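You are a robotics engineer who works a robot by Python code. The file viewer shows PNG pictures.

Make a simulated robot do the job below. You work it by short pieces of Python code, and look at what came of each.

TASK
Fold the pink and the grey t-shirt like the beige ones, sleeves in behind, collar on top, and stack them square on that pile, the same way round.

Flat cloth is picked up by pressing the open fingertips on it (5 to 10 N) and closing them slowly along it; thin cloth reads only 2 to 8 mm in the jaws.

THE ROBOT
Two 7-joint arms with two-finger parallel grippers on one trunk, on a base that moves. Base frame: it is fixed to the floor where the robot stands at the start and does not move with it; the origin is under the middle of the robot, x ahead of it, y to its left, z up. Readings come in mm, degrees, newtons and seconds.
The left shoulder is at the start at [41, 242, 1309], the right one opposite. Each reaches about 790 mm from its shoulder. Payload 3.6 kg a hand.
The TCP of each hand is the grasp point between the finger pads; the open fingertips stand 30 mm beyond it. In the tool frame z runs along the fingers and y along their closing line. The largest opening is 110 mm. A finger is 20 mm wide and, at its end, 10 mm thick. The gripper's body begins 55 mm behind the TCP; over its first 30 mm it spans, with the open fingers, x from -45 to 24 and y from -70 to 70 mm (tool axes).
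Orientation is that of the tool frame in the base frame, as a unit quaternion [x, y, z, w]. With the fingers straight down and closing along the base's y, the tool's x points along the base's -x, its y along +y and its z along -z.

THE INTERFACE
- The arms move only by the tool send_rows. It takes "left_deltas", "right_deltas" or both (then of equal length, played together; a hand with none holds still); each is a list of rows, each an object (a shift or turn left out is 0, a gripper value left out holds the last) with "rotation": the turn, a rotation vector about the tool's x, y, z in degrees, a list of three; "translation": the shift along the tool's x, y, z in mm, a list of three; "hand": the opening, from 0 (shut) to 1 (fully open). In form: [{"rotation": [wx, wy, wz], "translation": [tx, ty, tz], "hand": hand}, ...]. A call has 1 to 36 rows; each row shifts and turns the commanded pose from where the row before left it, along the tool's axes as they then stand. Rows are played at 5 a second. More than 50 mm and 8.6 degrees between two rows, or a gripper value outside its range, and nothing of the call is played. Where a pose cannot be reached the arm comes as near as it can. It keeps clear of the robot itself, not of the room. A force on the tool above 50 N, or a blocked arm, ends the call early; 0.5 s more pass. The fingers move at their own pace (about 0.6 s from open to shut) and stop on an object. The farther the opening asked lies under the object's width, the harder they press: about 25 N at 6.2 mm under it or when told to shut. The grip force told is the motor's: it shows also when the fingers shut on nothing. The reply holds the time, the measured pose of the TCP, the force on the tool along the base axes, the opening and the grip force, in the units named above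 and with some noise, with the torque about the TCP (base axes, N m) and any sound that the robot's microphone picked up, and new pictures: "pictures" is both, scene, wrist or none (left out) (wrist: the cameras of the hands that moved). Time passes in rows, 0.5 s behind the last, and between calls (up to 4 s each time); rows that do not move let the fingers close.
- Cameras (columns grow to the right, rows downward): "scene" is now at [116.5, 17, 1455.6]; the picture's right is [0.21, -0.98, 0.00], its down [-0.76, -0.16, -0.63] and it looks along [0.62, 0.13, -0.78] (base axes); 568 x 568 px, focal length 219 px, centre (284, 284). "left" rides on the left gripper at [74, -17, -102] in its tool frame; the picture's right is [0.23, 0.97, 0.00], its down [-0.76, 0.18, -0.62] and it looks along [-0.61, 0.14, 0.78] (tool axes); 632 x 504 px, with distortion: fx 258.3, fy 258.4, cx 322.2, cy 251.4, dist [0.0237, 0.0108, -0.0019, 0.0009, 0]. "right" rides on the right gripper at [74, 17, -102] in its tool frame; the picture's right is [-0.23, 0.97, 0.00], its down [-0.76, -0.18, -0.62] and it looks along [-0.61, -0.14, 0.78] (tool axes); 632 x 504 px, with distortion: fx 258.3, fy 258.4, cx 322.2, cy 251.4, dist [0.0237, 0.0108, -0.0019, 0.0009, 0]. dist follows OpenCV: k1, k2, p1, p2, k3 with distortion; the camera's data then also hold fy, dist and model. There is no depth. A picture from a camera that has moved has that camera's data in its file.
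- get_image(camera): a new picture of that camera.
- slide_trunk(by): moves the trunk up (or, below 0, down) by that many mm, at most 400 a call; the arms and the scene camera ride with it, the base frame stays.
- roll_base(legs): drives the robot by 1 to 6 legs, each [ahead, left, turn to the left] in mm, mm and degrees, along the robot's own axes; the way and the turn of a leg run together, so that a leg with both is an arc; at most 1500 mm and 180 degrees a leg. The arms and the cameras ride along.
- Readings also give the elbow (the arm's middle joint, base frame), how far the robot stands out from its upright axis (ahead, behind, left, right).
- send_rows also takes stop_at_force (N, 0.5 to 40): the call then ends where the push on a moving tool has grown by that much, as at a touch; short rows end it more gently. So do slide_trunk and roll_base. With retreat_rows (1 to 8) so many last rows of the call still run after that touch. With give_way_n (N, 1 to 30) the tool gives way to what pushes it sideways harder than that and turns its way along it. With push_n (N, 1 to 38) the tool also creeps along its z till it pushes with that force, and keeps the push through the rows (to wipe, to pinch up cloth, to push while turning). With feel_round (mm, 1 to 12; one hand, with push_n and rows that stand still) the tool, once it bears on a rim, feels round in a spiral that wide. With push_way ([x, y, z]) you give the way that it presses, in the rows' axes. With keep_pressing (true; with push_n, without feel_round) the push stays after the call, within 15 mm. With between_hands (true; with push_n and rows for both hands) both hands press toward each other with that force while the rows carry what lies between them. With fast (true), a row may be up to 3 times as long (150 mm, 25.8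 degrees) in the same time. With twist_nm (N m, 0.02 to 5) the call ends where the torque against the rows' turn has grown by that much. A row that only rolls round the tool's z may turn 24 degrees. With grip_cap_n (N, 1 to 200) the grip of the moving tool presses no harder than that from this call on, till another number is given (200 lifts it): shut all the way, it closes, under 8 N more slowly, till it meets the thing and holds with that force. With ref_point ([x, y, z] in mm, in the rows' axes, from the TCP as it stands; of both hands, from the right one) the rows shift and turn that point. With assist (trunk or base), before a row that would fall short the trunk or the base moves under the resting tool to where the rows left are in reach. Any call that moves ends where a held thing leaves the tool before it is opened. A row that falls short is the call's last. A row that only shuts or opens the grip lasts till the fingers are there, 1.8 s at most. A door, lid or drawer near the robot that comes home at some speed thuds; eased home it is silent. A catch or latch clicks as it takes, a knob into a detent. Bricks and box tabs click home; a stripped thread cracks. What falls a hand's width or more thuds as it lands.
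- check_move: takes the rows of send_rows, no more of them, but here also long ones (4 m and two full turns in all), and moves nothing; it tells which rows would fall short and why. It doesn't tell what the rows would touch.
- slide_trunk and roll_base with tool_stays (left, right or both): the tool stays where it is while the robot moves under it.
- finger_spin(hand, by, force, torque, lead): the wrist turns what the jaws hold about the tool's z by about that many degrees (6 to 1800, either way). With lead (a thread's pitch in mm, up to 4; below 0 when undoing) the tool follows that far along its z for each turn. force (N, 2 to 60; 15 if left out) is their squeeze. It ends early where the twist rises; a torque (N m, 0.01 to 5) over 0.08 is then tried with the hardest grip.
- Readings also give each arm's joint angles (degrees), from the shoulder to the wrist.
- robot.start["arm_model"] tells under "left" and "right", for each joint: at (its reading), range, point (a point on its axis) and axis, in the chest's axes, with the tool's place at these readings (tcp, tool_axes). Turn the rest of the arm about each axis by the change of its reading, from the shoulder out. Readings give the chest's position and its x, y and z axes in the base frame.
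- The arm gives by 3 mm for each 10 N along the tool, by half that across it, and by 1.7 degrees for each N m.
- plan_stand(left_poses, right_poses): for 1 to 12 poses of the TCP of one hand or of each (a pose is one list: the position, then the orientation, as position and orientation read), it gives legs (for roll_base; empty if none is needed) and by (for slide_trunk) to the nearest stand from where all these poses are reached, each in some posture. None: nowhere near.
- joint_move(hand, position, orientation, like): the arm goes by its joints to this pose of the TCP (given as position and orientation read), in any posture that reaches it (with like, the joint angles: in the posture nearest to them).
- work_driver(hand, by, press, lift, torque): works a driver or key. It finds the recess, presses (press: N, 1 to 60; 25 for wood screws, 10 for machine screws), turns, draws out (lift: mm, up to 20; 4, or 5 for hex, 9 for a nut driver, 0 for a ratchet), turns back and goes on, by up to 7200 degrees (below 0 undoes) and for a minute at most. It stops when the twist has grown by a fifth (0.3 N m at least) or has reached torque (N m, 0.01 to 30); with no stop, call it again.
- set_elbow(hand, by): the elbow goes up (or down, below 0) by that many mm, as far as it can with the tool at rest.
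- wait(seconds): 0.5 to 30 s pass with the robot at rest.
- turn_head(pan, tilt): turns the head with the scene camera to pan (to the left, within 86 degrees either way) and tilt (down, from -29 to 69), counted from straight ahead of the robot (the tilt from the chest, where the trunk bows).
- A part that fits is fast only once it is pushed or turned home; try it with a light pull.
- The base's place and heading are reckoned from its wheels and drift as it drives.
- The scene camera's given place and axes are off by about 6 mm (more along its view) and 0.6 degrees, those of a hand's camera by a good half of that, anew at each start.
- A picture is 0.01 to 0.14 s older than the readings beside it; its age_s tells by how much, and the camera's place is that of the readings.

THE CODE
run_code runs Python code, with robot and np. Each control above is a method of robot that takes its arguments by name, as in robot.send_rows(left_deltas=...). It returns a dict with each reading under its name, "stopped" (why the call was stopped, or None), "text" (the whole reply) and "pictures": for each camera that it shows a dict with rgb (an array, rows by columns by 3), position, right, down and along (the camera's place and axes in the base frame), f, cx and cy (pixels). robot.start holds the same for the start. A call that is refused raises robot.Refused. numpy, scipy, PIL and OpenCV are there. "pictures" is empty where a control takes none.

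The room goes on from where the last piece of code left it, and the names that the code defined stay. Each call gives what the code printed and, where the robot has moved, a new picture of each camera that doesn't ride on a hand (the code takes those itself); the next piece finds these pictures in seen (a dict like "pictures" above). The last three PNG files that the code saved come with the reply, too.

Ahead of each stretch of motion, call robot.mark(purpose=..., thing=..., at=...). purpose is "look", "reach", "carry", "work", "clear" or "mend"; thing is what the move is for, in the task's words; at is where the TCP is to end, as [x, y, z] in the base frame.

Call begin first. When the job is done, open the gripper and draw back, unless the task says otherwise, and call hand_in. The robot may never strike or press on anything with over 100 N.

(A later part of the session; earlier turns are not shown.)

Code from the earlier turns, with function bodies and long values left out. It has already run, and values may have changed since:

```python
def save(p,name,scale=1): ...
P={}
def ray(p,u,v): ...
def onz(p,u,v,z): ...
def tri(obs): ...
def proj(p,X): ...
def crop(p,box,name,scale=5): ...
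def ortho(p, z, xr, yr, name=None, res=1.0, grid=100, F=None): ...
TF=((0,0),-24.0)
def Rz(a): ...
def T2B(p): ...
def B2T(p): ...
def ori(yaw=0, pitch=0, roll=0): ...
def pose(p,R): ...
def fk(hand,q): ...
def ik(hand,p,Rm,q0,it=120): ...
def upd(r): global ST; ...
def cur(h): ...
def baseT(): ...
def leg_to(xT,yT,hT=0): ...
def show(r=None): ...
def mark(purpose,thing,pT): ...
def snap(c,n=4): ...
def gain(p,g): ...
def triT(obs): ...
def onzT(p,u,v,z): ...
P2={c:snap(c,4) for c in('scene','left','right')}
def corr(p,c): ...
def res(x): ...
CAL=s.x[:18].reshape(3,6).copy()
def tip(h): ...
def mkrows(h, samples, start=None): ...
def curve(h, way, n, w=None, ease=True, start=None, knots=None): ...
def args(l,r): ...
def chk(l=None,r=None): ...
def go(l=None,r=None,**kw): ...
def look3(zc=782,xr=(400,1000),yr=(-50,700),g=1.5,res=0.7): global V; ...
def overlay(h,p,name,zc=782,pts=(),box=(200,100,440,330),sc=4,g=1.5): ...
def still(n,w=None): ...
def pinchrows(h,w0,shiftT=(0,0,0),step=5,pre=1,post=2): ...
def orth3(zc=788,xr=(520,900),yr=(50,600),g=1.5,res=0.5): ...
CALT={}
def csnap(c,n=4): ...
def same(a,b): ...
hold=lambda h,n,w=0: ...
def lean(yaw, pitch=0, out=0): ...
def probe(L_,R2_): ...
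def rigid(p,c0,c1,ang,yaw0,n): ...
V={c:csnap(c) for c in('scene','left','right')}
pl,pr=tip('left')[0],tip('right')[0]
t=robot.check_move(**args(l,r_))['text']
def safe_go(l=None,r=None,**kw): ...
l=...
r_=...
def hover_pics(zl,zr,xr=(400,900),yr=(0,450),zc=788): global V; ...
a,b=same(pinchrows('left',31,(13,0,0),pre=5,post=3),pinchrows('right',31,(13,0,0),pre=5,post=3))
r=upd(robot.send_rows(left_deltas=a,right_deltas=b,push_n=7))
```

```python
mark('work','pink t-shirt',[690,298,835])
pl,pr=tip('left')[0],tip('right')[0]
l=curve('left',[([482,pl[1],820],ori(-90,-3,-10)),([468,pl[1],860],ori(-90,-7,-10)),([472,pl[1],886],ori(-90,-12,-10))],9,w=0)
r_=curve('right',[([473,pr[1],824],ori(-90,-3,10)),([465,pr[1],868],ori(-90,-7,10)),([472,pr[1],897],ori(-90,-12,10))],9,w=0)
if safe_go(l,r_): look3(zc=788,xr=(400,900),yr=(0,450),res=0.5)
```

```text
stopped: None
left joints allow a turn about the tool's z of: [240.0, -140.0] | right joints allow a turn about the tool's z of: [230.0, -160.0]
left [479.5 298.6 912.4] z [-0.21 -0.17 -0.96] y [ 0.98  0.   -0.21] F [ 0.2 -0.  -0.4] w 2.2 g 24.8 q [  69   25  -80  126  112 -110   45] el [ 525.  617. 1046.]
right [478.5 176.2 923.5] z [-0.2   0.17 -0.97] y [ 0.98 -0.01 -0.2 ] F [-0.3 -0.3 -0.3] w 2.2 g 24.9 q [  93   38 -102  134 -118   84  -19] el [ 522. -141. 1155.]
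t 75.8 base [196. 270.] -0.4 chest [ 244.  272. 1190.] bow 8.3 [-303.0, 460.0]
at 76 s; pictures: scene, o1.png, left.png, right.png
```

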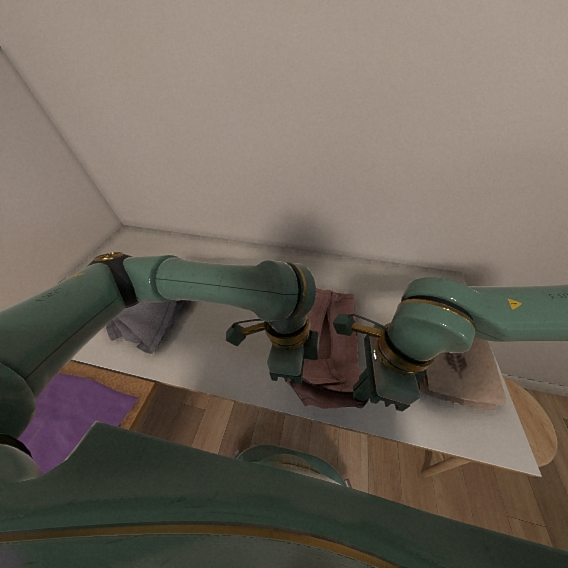

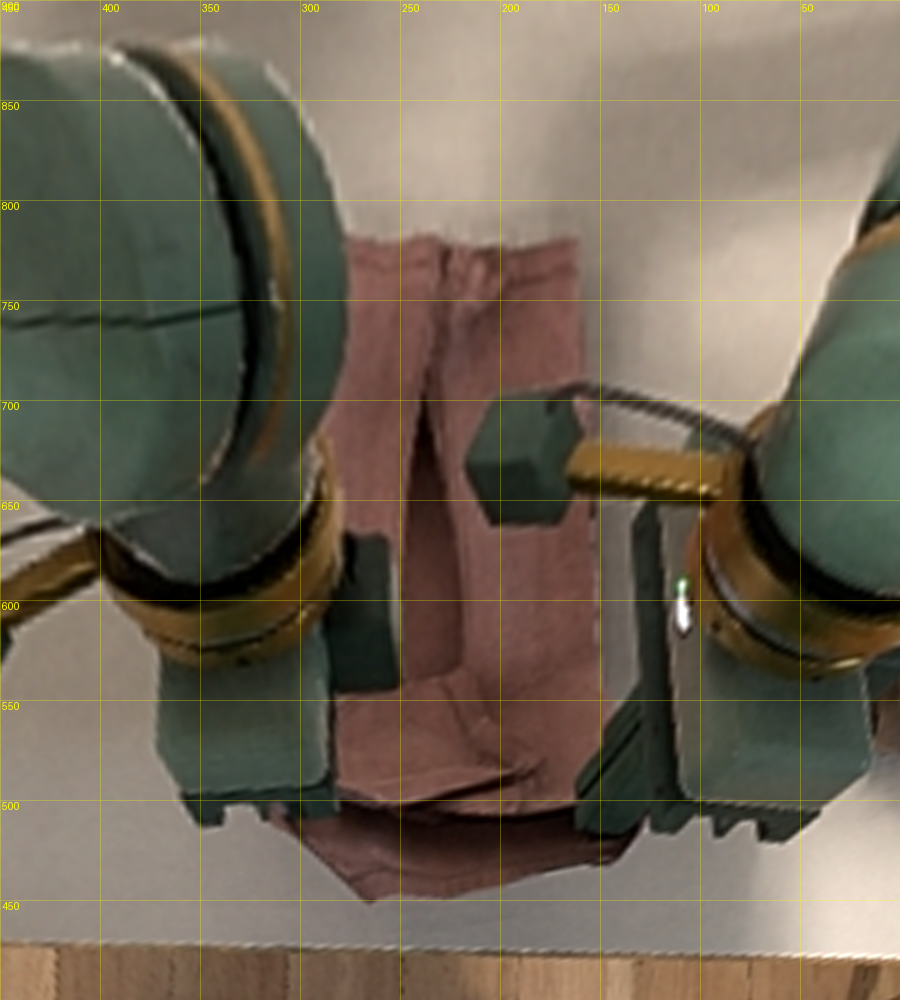

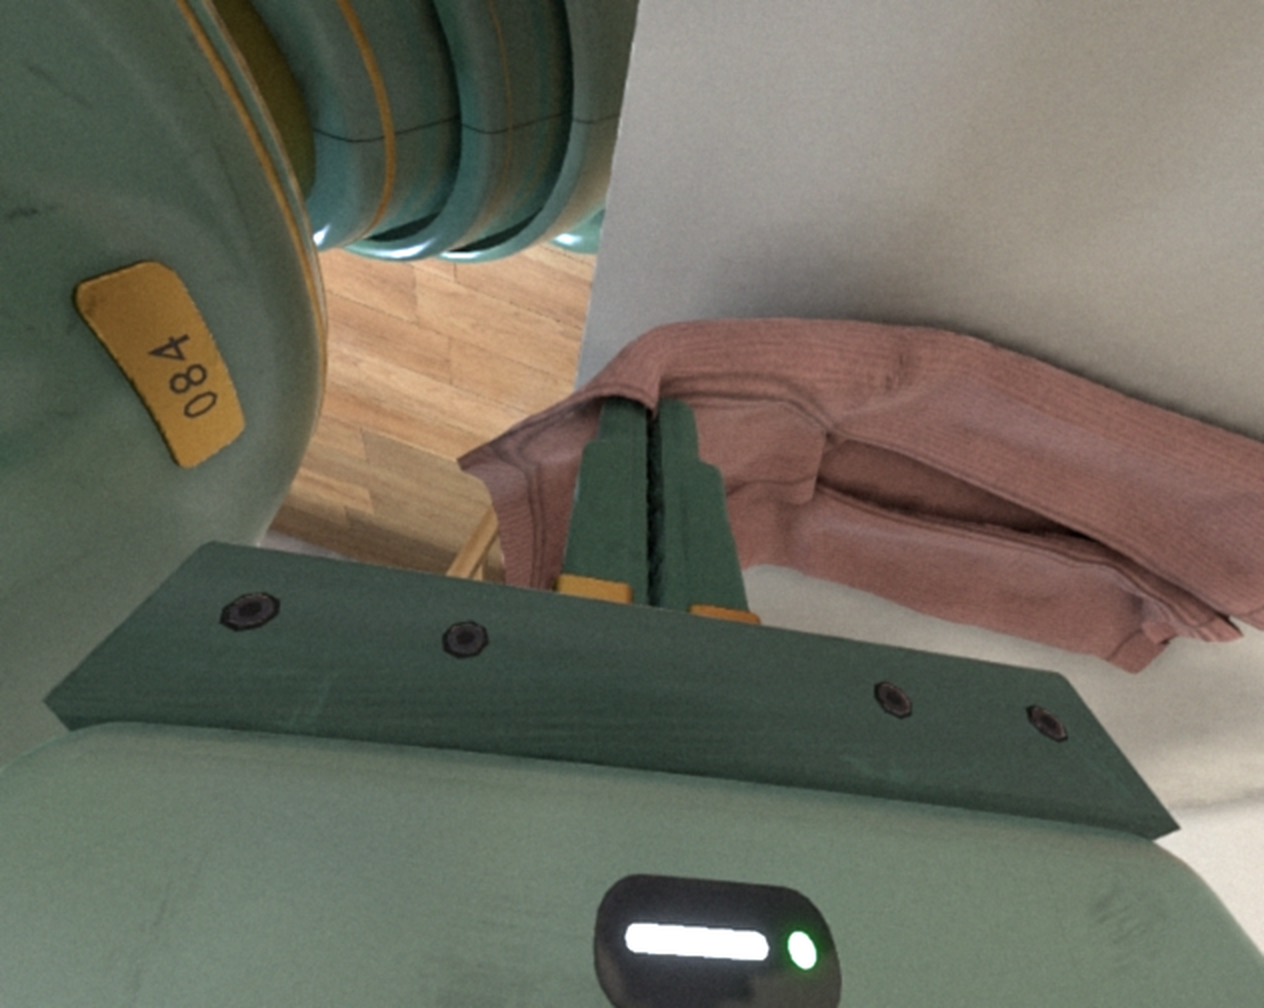

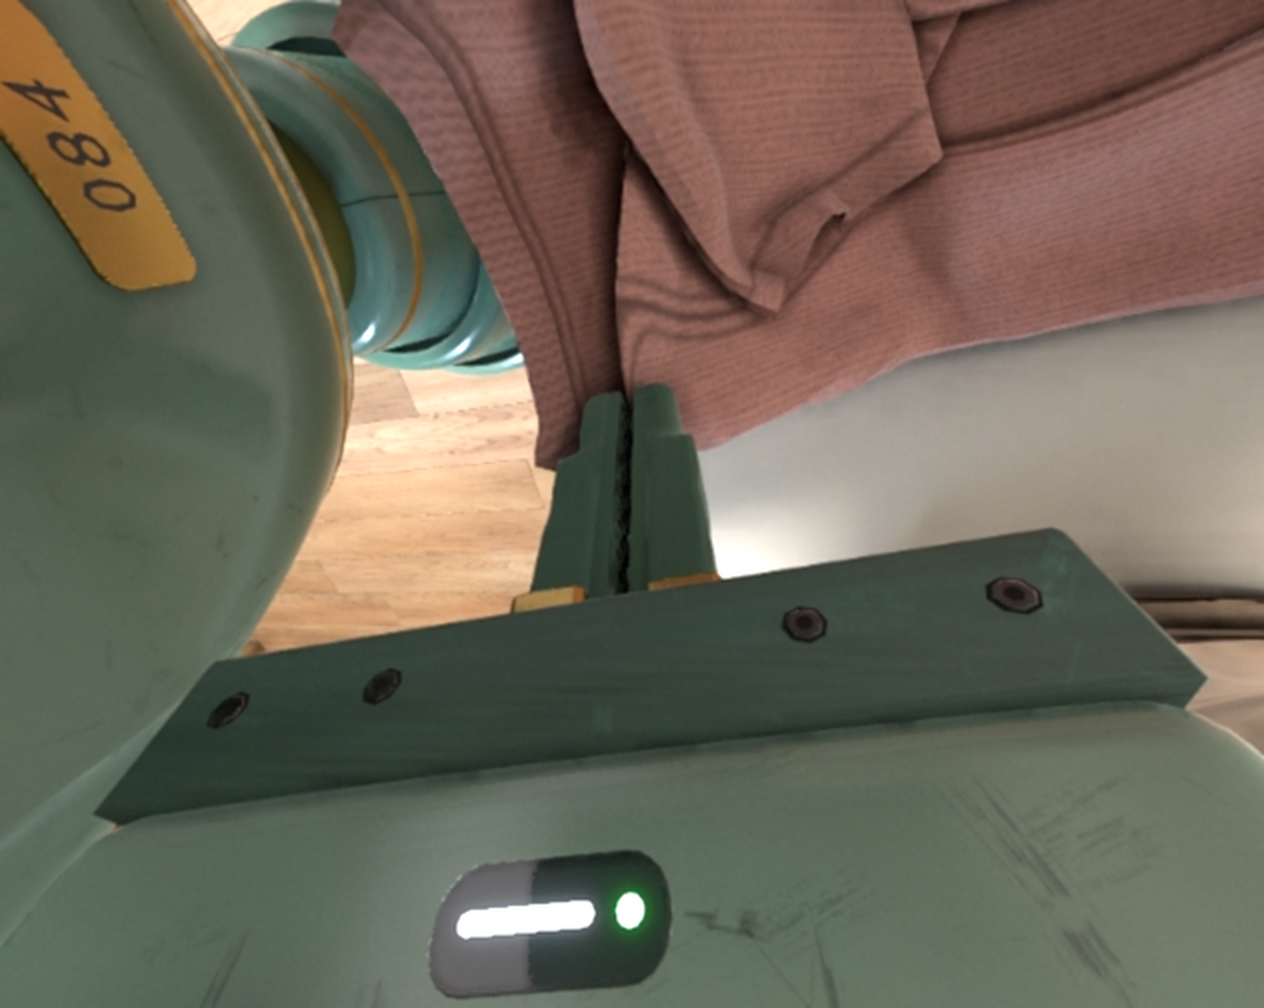

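```python
def o2px(p,xT,yT,z): return proj(p,T2B([xT,yT,z]))[0][0]
print('left tip',triT([(V['left'],229,230.5),(V['right'],166.5,21.5),(V['scene'],*o2px(V['scene'],449,266,788))]))
print('right tip',triT([(V['right'],268,233.5),(V['scene'],*o2px(V['scene'],467,145,788))]))
print('cuff',triT([(V['right'],471,79),(V['left'],406,250)]))
print(tip('left')[0],tip('right')[0])
crop(gain(V['scene'],1.8),(260,270,420,430),'c.png',6)
```

```text
left tip (array([427.7, 272.3, 900.5]), [1.2, 1.9, 1.7])
right tip (array([441.4, 175. , 903. ]), [0.3, 0.3])
cuff (array([560.5, 222.3, 806. ]), [3.8, 3.8])
[473.16046292 293.42944379 883.54129962] [472.52475595 181.22474344 894.54435579]
at 76 s; pictures: c.png
```

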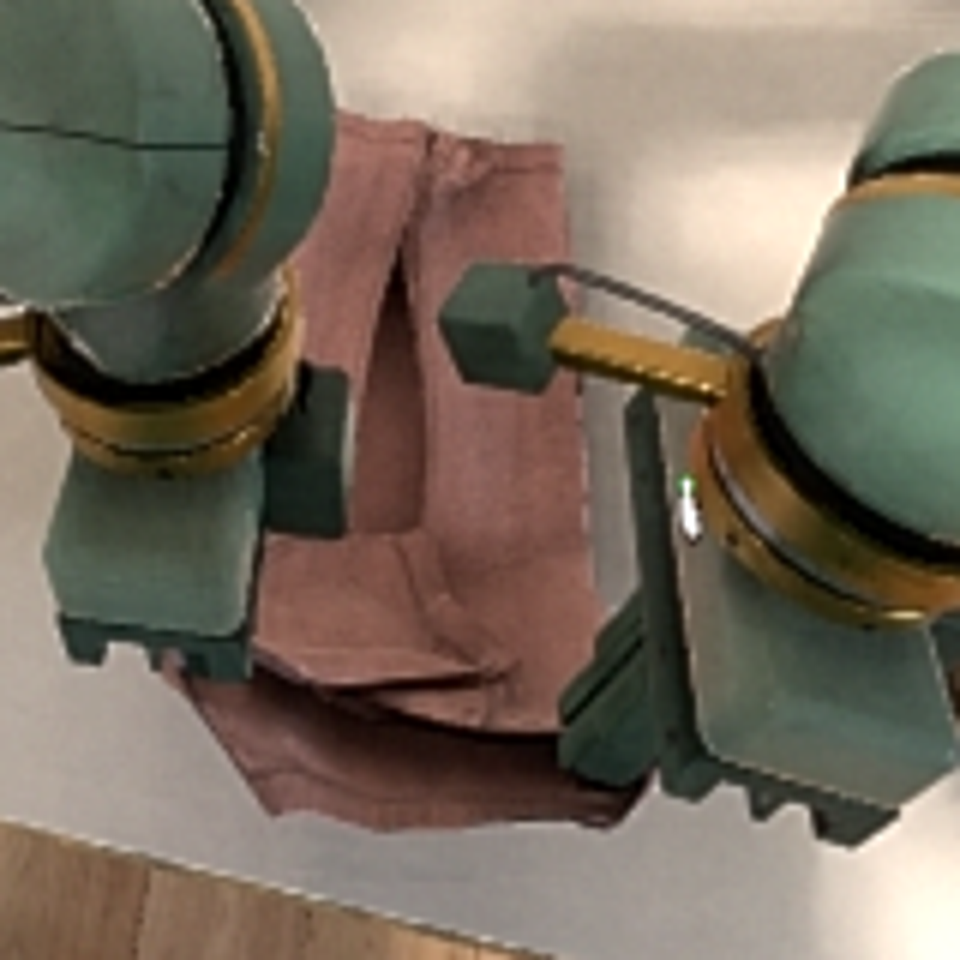

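```python
pl,pr=tip('left')[0],tip('right')[0]
yl,yr_=293,181
l=curve('left',[([466,yl,925],ori(-90,-15,-10)),([472,yl,948],ori(-90,-19,-10)),([520,yl,940],ori(-90,-26,-10)),([590,yl,893],ori(-90,-34,-10)),([645,yl-2,828],ori(-90,-40,-10))],20,w=0)
r_=curve('right',[([466,yr_,935],ori(-90,-15,10)),([472,yr_,957],ori(-90,-19,10)),([522,yr_,949],ori(-90,-26,10)),([596,yr_,900],ori(-90,-34,10)),([654,yr_-2,832],ori(-90,-40,10))],20,w=0)
if safe_go(l,r_): look3(zc=795,xr=(400,900),yr=(0,450),res=0.5)
```

```text
stopped: None
left joints allow a turn about the tool's z of: [190.0, -180.0] | right joints allow a turn about the tool's z of: [260.0, -80.0]
left [665.1 295.7 850.1] z [-0.63 -0.17 -0.76] y [ 0.77  0.   -0.64] F [-0.3  0.3  0.2] w 2.2 g 25.0 q [  73    0  -75   40  143 -130    1] el [ 551.  486. 1060.]
right [673.1 173.6 853.9] z [-0.63  0.18 -0.75] y [ 0.77  0.01 -0.64] F [-0.5 -0.2  0. ] w 2.2 g 24.5 q [  86   10 -110   46  -90  114  -93] el [ 565.    3. 1112.]
t 80.3 base [196. 270.] -0.4 chest [ 245.  272. 1190.] bow 8.3 [-303.0, 460.0]
at 81 s; pictures: scene, o1.png, left.png, right.png
```

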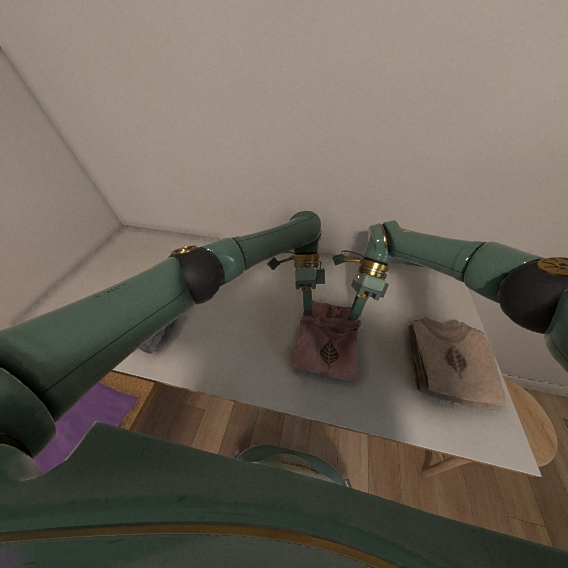

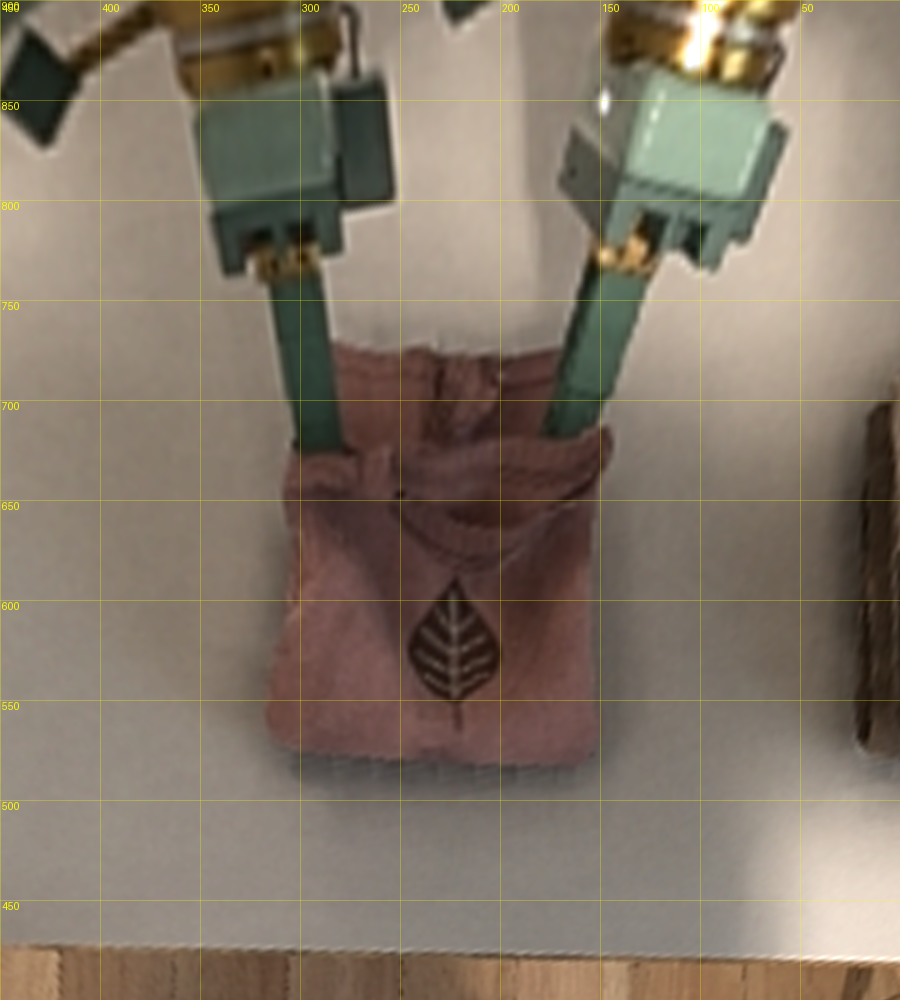

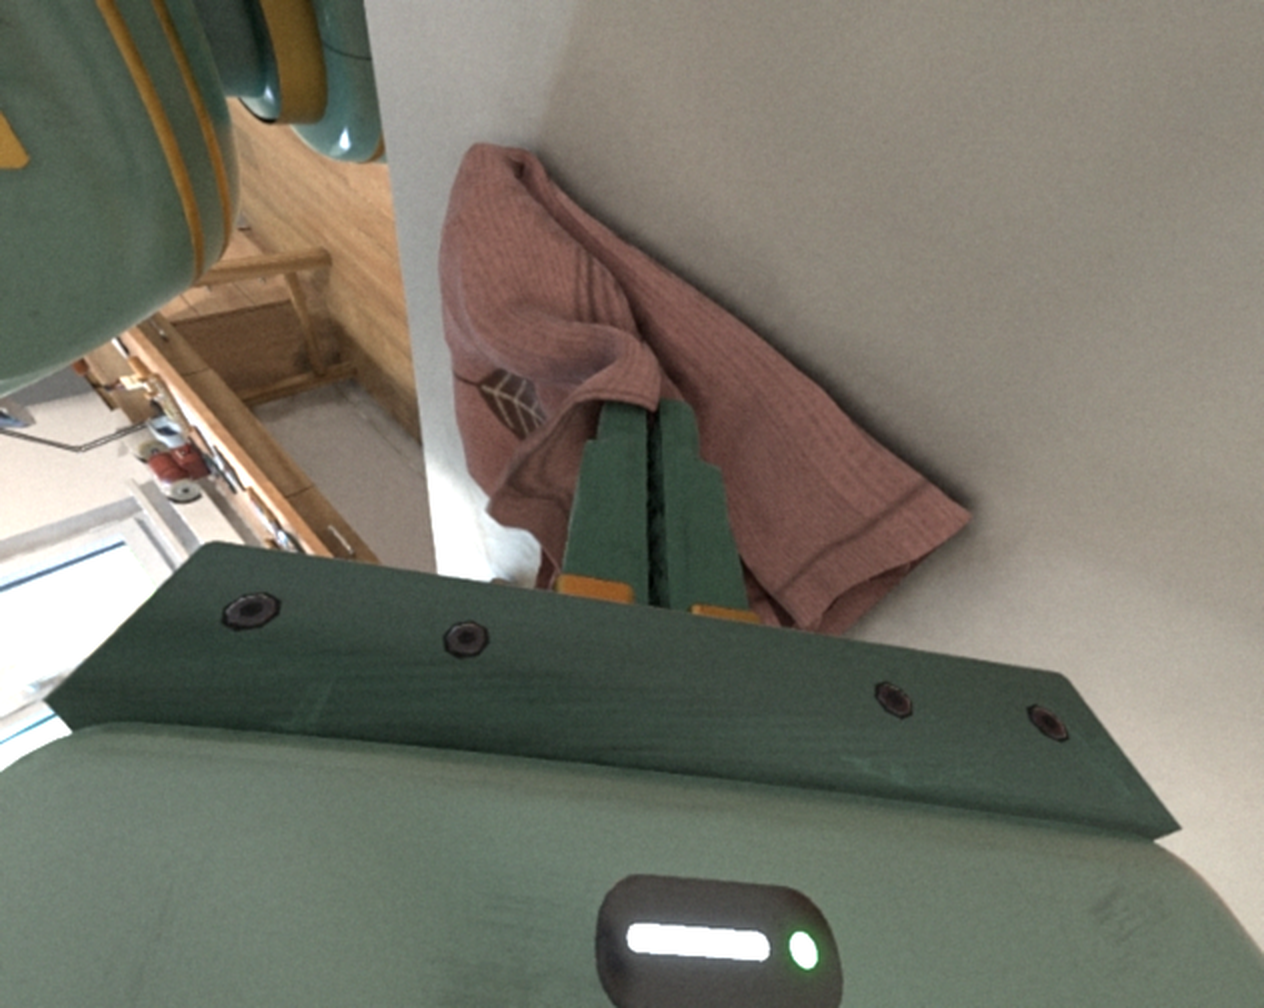

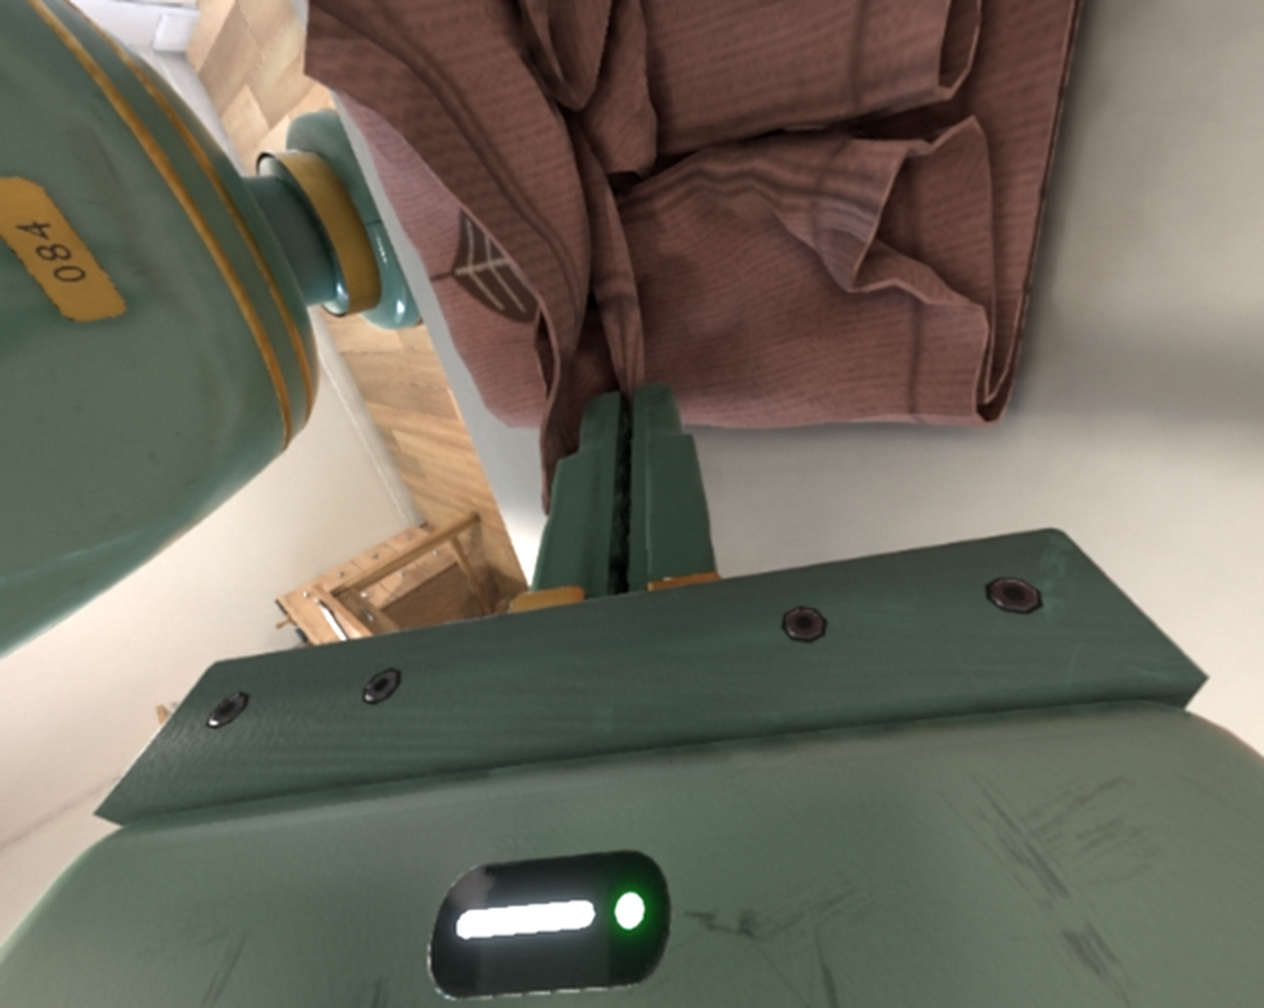

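```python
for pit in (-40,-37,-34,-31,-28,-25):
    l=curve('left',[([664,290,818],ori(-90,(pit-40)/2,-10)),([678,290,807],ori(-90,pit,-10))],6,w=0)
    r_=curve('right',[([673,178,821],ori(-90,(pit-40)/2,10)),([687,178,810],ori(-90,pit,10))],6,w=0)
    t=robot.check_move(**args(l,r_))['text'];print(pit,t[:120])
    if 'every row' in t: break
if safe_go(l,r_): look3(zc=797,xr=(400,900),yr=(0,450),res=0.5)
```

```text
-40 left hand would fall short: row 4, 5, 6 (row 4: the arm is stretched; short by 6.0 mm and 0.0 degrees; the last pose is 
-37 left hand would fall short: row 5 (row 5: the arm is stretched; short by 4.0 mm and 0.0 degrees; the last pose is in rea
-34 every row is in reach
stopped: None
left joints allow a turn about the tool's z of: [160.0, -190.0] | right joints allow a turn about the tool's z of: [270.0, -70.0]
left [693.5 295.2 831.6] z [-0.56 -0.17 -0.81] y [ 0.83 -0.   -0.56] F [0.2 0.5 0. ] w 2.2 g 25.1 q [  74   -6  -74   24  132 -124  -13] el [ 549.  448. 1070.]
right [703.1 172.7 834.5] z [-0.55  0.17 -0.82] y [ 0.83  0.   -0.56] F [-0.5 -0.6  0.1] w 2.2 g 24.9 q [  84    4 -110   34  -92  112  -98] el [ 563.   32. 1101.]
t 82.3 base [196. 270.] -0.4 chest [ 245.  272. 1190.] bow 8.3 [-303.0, 460.0]
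at 83 s; pictures: scene, o1.png, left.png, right.png
```

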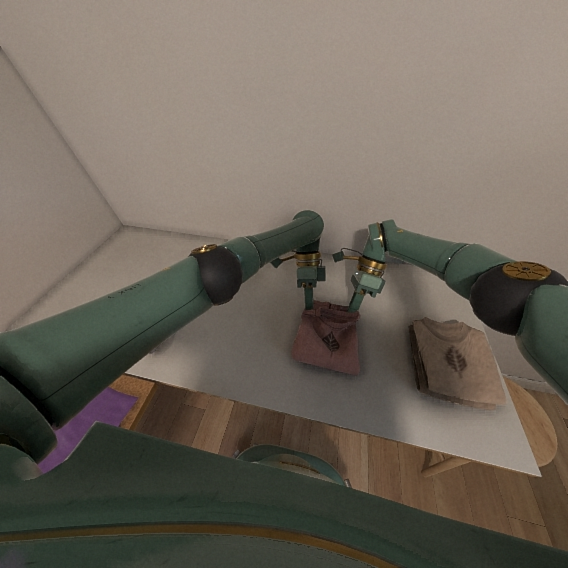

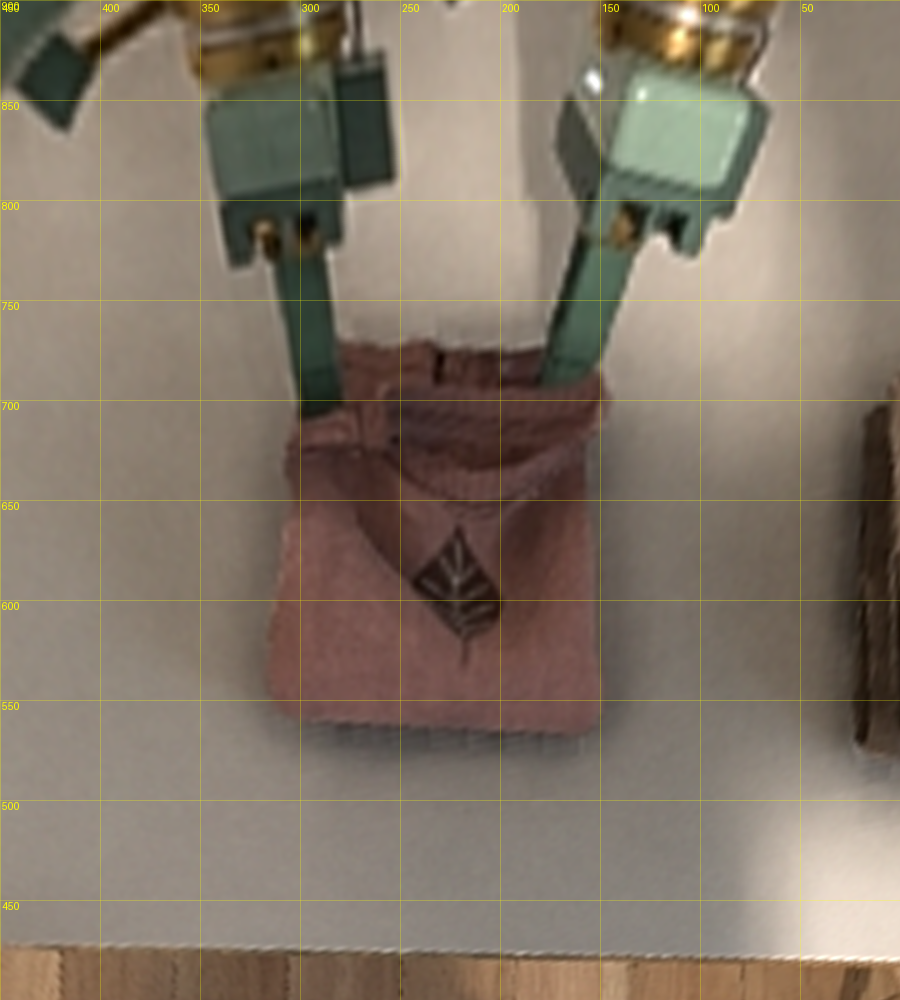

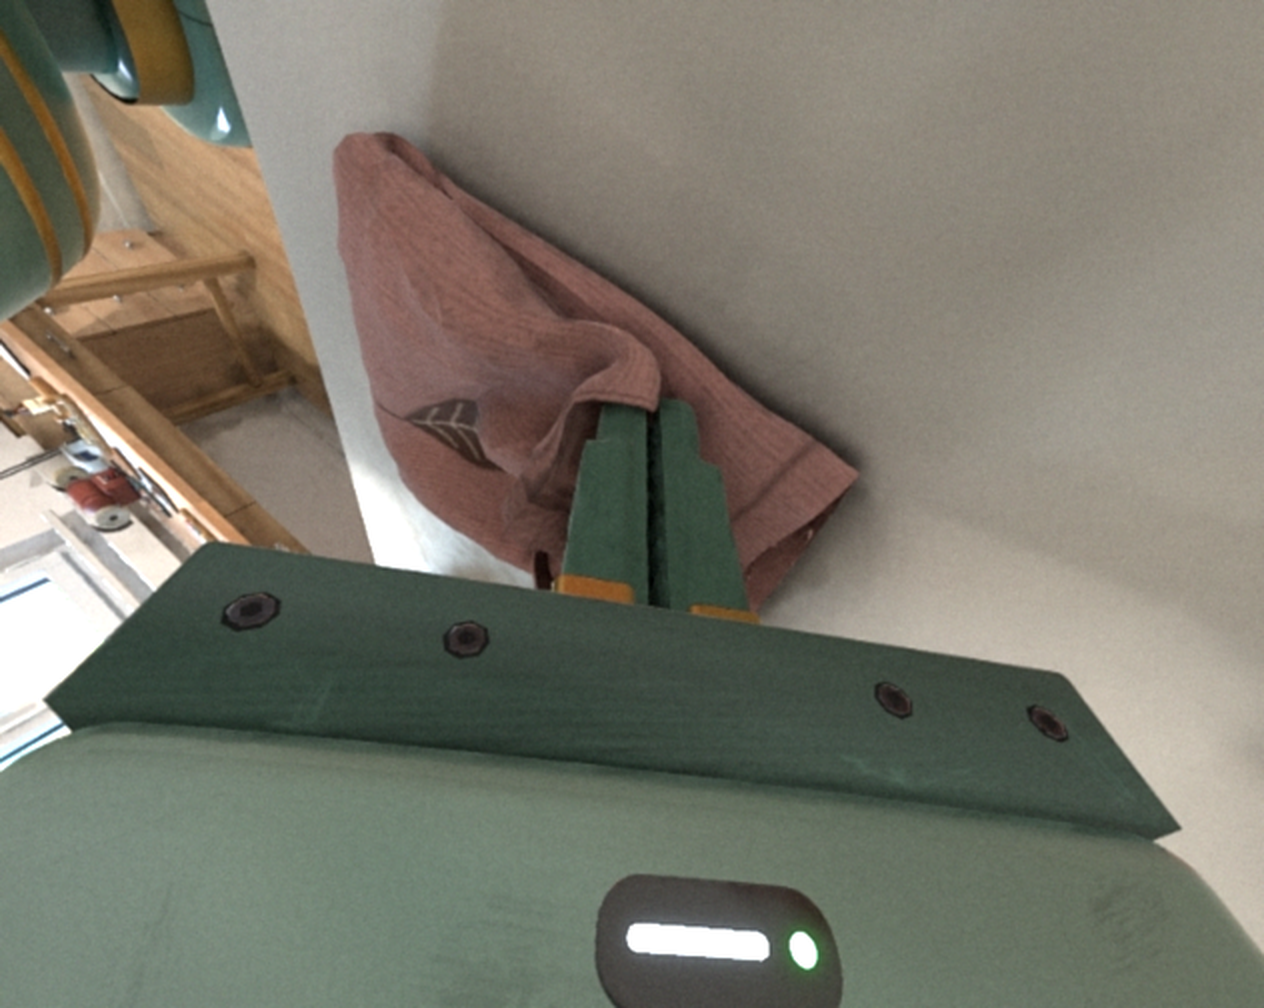

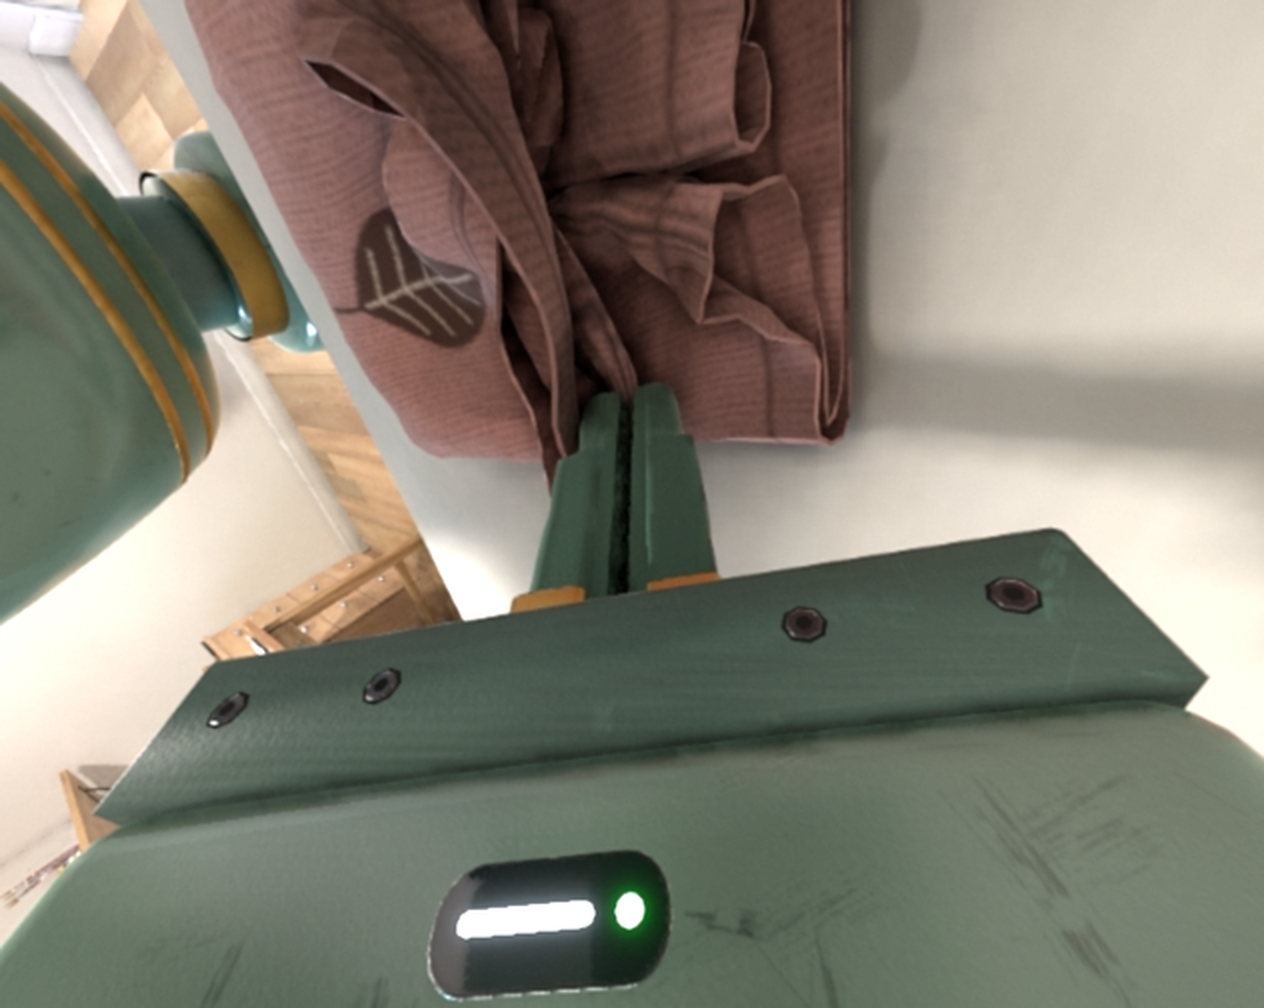

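```python
mark('clear','pink t-shirt',[735,297,875])
pl,pr=tip('left')[0],tip('right')[0]
l1=curve('left',[(pl+[2,0,3],ori(-90,-32,-10))],4,w=16,ease=False)
r1=curve('right',[(pr+[2,0,3],ori(-90,-32,10))],4,w=16,ease=False)
l2=curve('left',[(pl+[28,0,16],ori(-90,-20,-10)),(pl+[52,2,42],ori(-90,-8,-10))],7,start=l1[-1][:2])
r2=curve('right',[(pr+[28,0,16],ori(-90,-20,10)),(pr+[50,-2,42],ori(-90,-8,10))],7,start=r1[-1][:2])
if safe_go(l1+l2,r1+r2): look3(zc=797,xr=(400,900),yr=(0,450),res=0.5)
```

```text
stopped: None
left joints allow a turn about the tool's z of: [170.0, -210.0] | right joints allow a turn about the tool's z of: [260.0, -100.0]
left [733.6 298.  878.8] z [-0.13 -0.18 -0.98] y [ 0.99  0.   -0.13] F [ 0.2 -0.1  0. ] w 16.2 g 0.1 q [  76   10  -74   64  111 -105   -5] el [ 558.  540. 1075.]
right [741.4 172.  881.9] z [-0.14  0.17 -0.98] y [ 0.99 -0.01 -0.14] F [-0.4 -0.1 -0.3] w 16.2 g 0.1 q [  92   19 -104   68 -101   85  -69] el [ 563.  -48. 1150.]
t 85.6 base [196. 270.] -0.4 chest [ 245.  272. 1190.] bow 8.3 [-303.0, 460.0]
at 86 s; pictures: scene, o1.png, left.png, right.png
```

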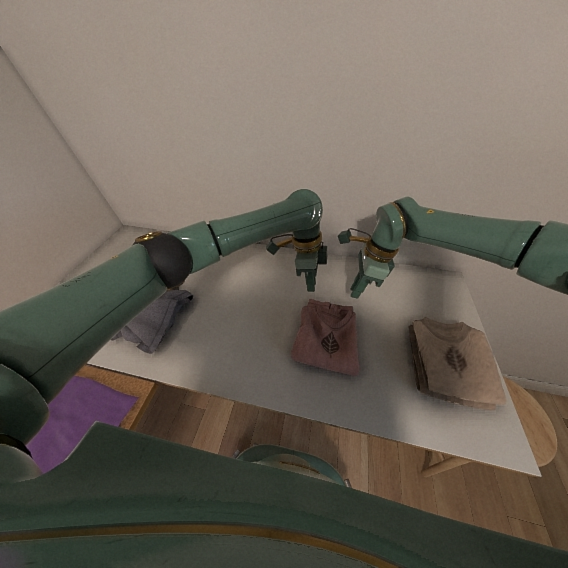

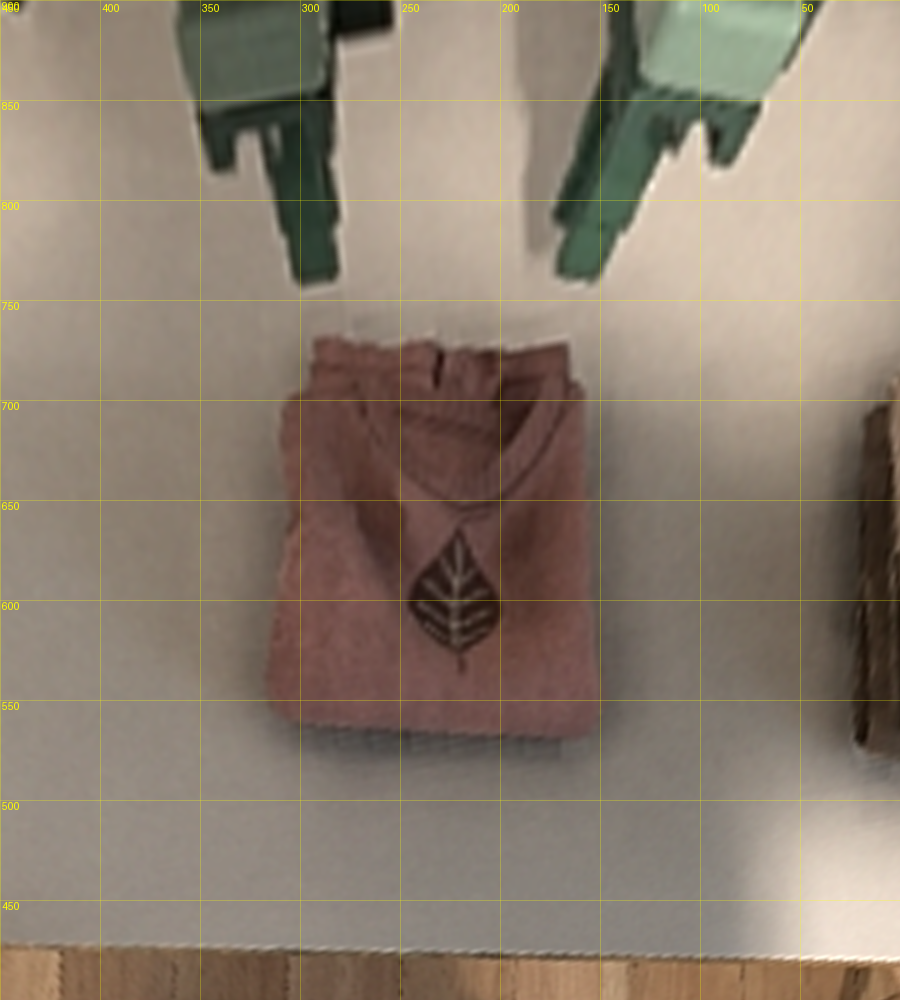

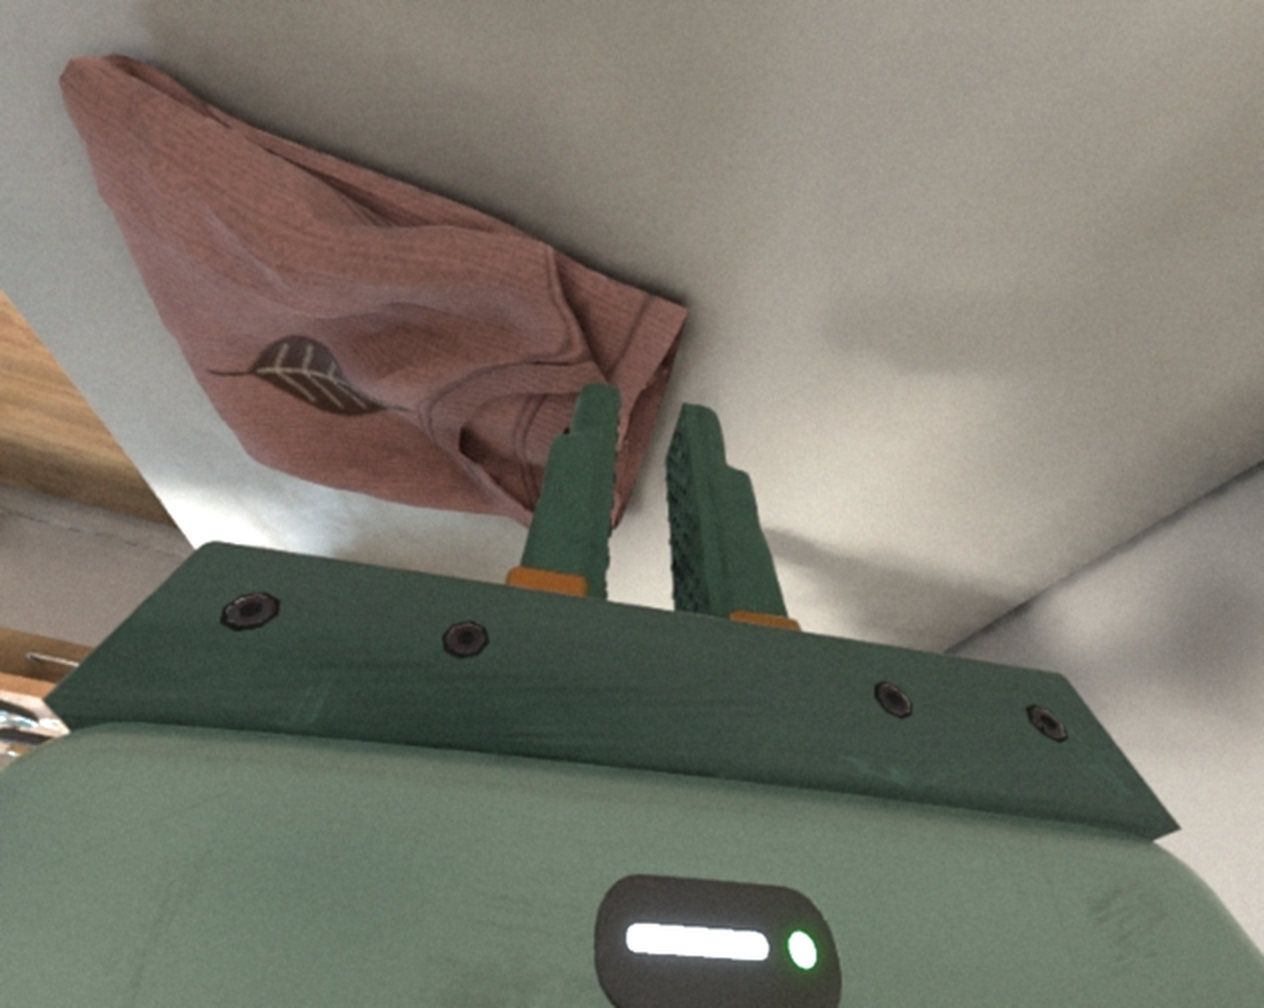

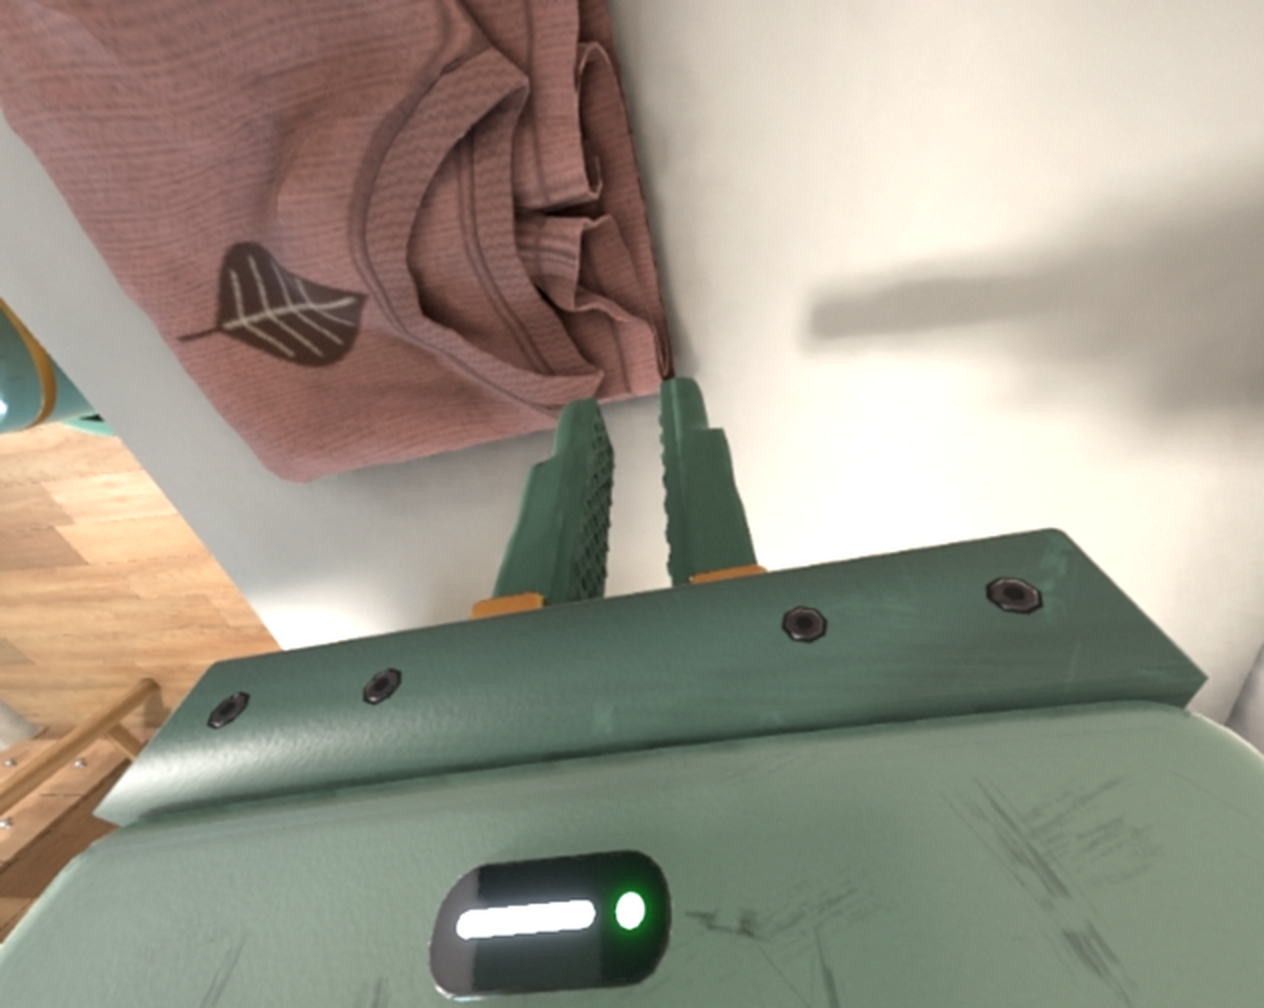

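```python
Lc,Rc,Sc=V['left'],V['right'],V['scene']
for n,o in dict(stem=[(Lc,210,372),(Rc,180,338)],leafbase=[(Lc,253,371),(Rc,222,327)],leaftip=[(Lc,385,408),(Rc,366,294)],neck=[(Lc,460,432),(Rc,412,290)]).items():
    print(n,triT([(p,u/2,v/2) for p,u,v in o]))
print('L shoulder',triT([(Lc,552/2,246/2),(Sc,*o2px(Sc,700,309,797))]))
print('L hem',triT([(Lc,686/2,307/2),(Sc,*o2px(Sc,731,293,797))]))
print('R hem',triT([(Rc,668/2,385/2),(Sc,*o2px(Sc,728,166,797))]))
print('L collar tip',triT([(Rc,528/2,80/2),(Sc,*o2px(Sc,716,268,797))]))
print('R collar tip',triT([(Rc,602/2,375/2),(Sc,*o2px(Sc,717,172,797))]))
ortho(gain(Lc,1.5),792,(500,780),(120,350),'o2.png',0.3,F=TF,grid=50);
ortho(gain(Rc,1.3),792,(500,780),(120,350),'o3.png',0.3,F=TF,grid=50);
# stool legs
S0=corr(P2['scene'],CAL[0]);print('stool foot',onzT(S0,423,474,0),onzT(corr(P['right'],CALT['right']),215,93,0),onzT(corr(P['right'],CALT['right']),135,103,0),onzT(corr(P['right'],CALT['right']),240,172,0))
```

```text
stem (array([558.2, 224.6, 813. ]), [0.7, 0.7])
leafbase (array([570.3, 224.9, 805.7]), [0.3, 0.3])
leaftip (array([626.6, 223.9, 800.1]), [4.8, 4.8])
neck (array([654.4, 222.2, 803.2]), [0.6, 0.6])
L shoulder (array([690. , 311.3, 809. ]), [3.3, 3.3])
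L hem (array([734.4, 295.7, 788.3]), [3.5, 3.5])
R hem (array([735.2, 165.3, 786.4]), [1.8, 1.8])
L collar tip (array([715.1, 267.5, 798.2]), [0.5, 0.5])
R collar tip (array([713.9, 176. , 800.6]), [3.2, 3.2])
stool foot [ 425.5 -335.8    0. ] [ 436.6 -320.5    0. ] [ 533. -620.    0.] [ 729.1 -232.6    0. ]
at 86 s; pictures: o2.png, o3.png
```

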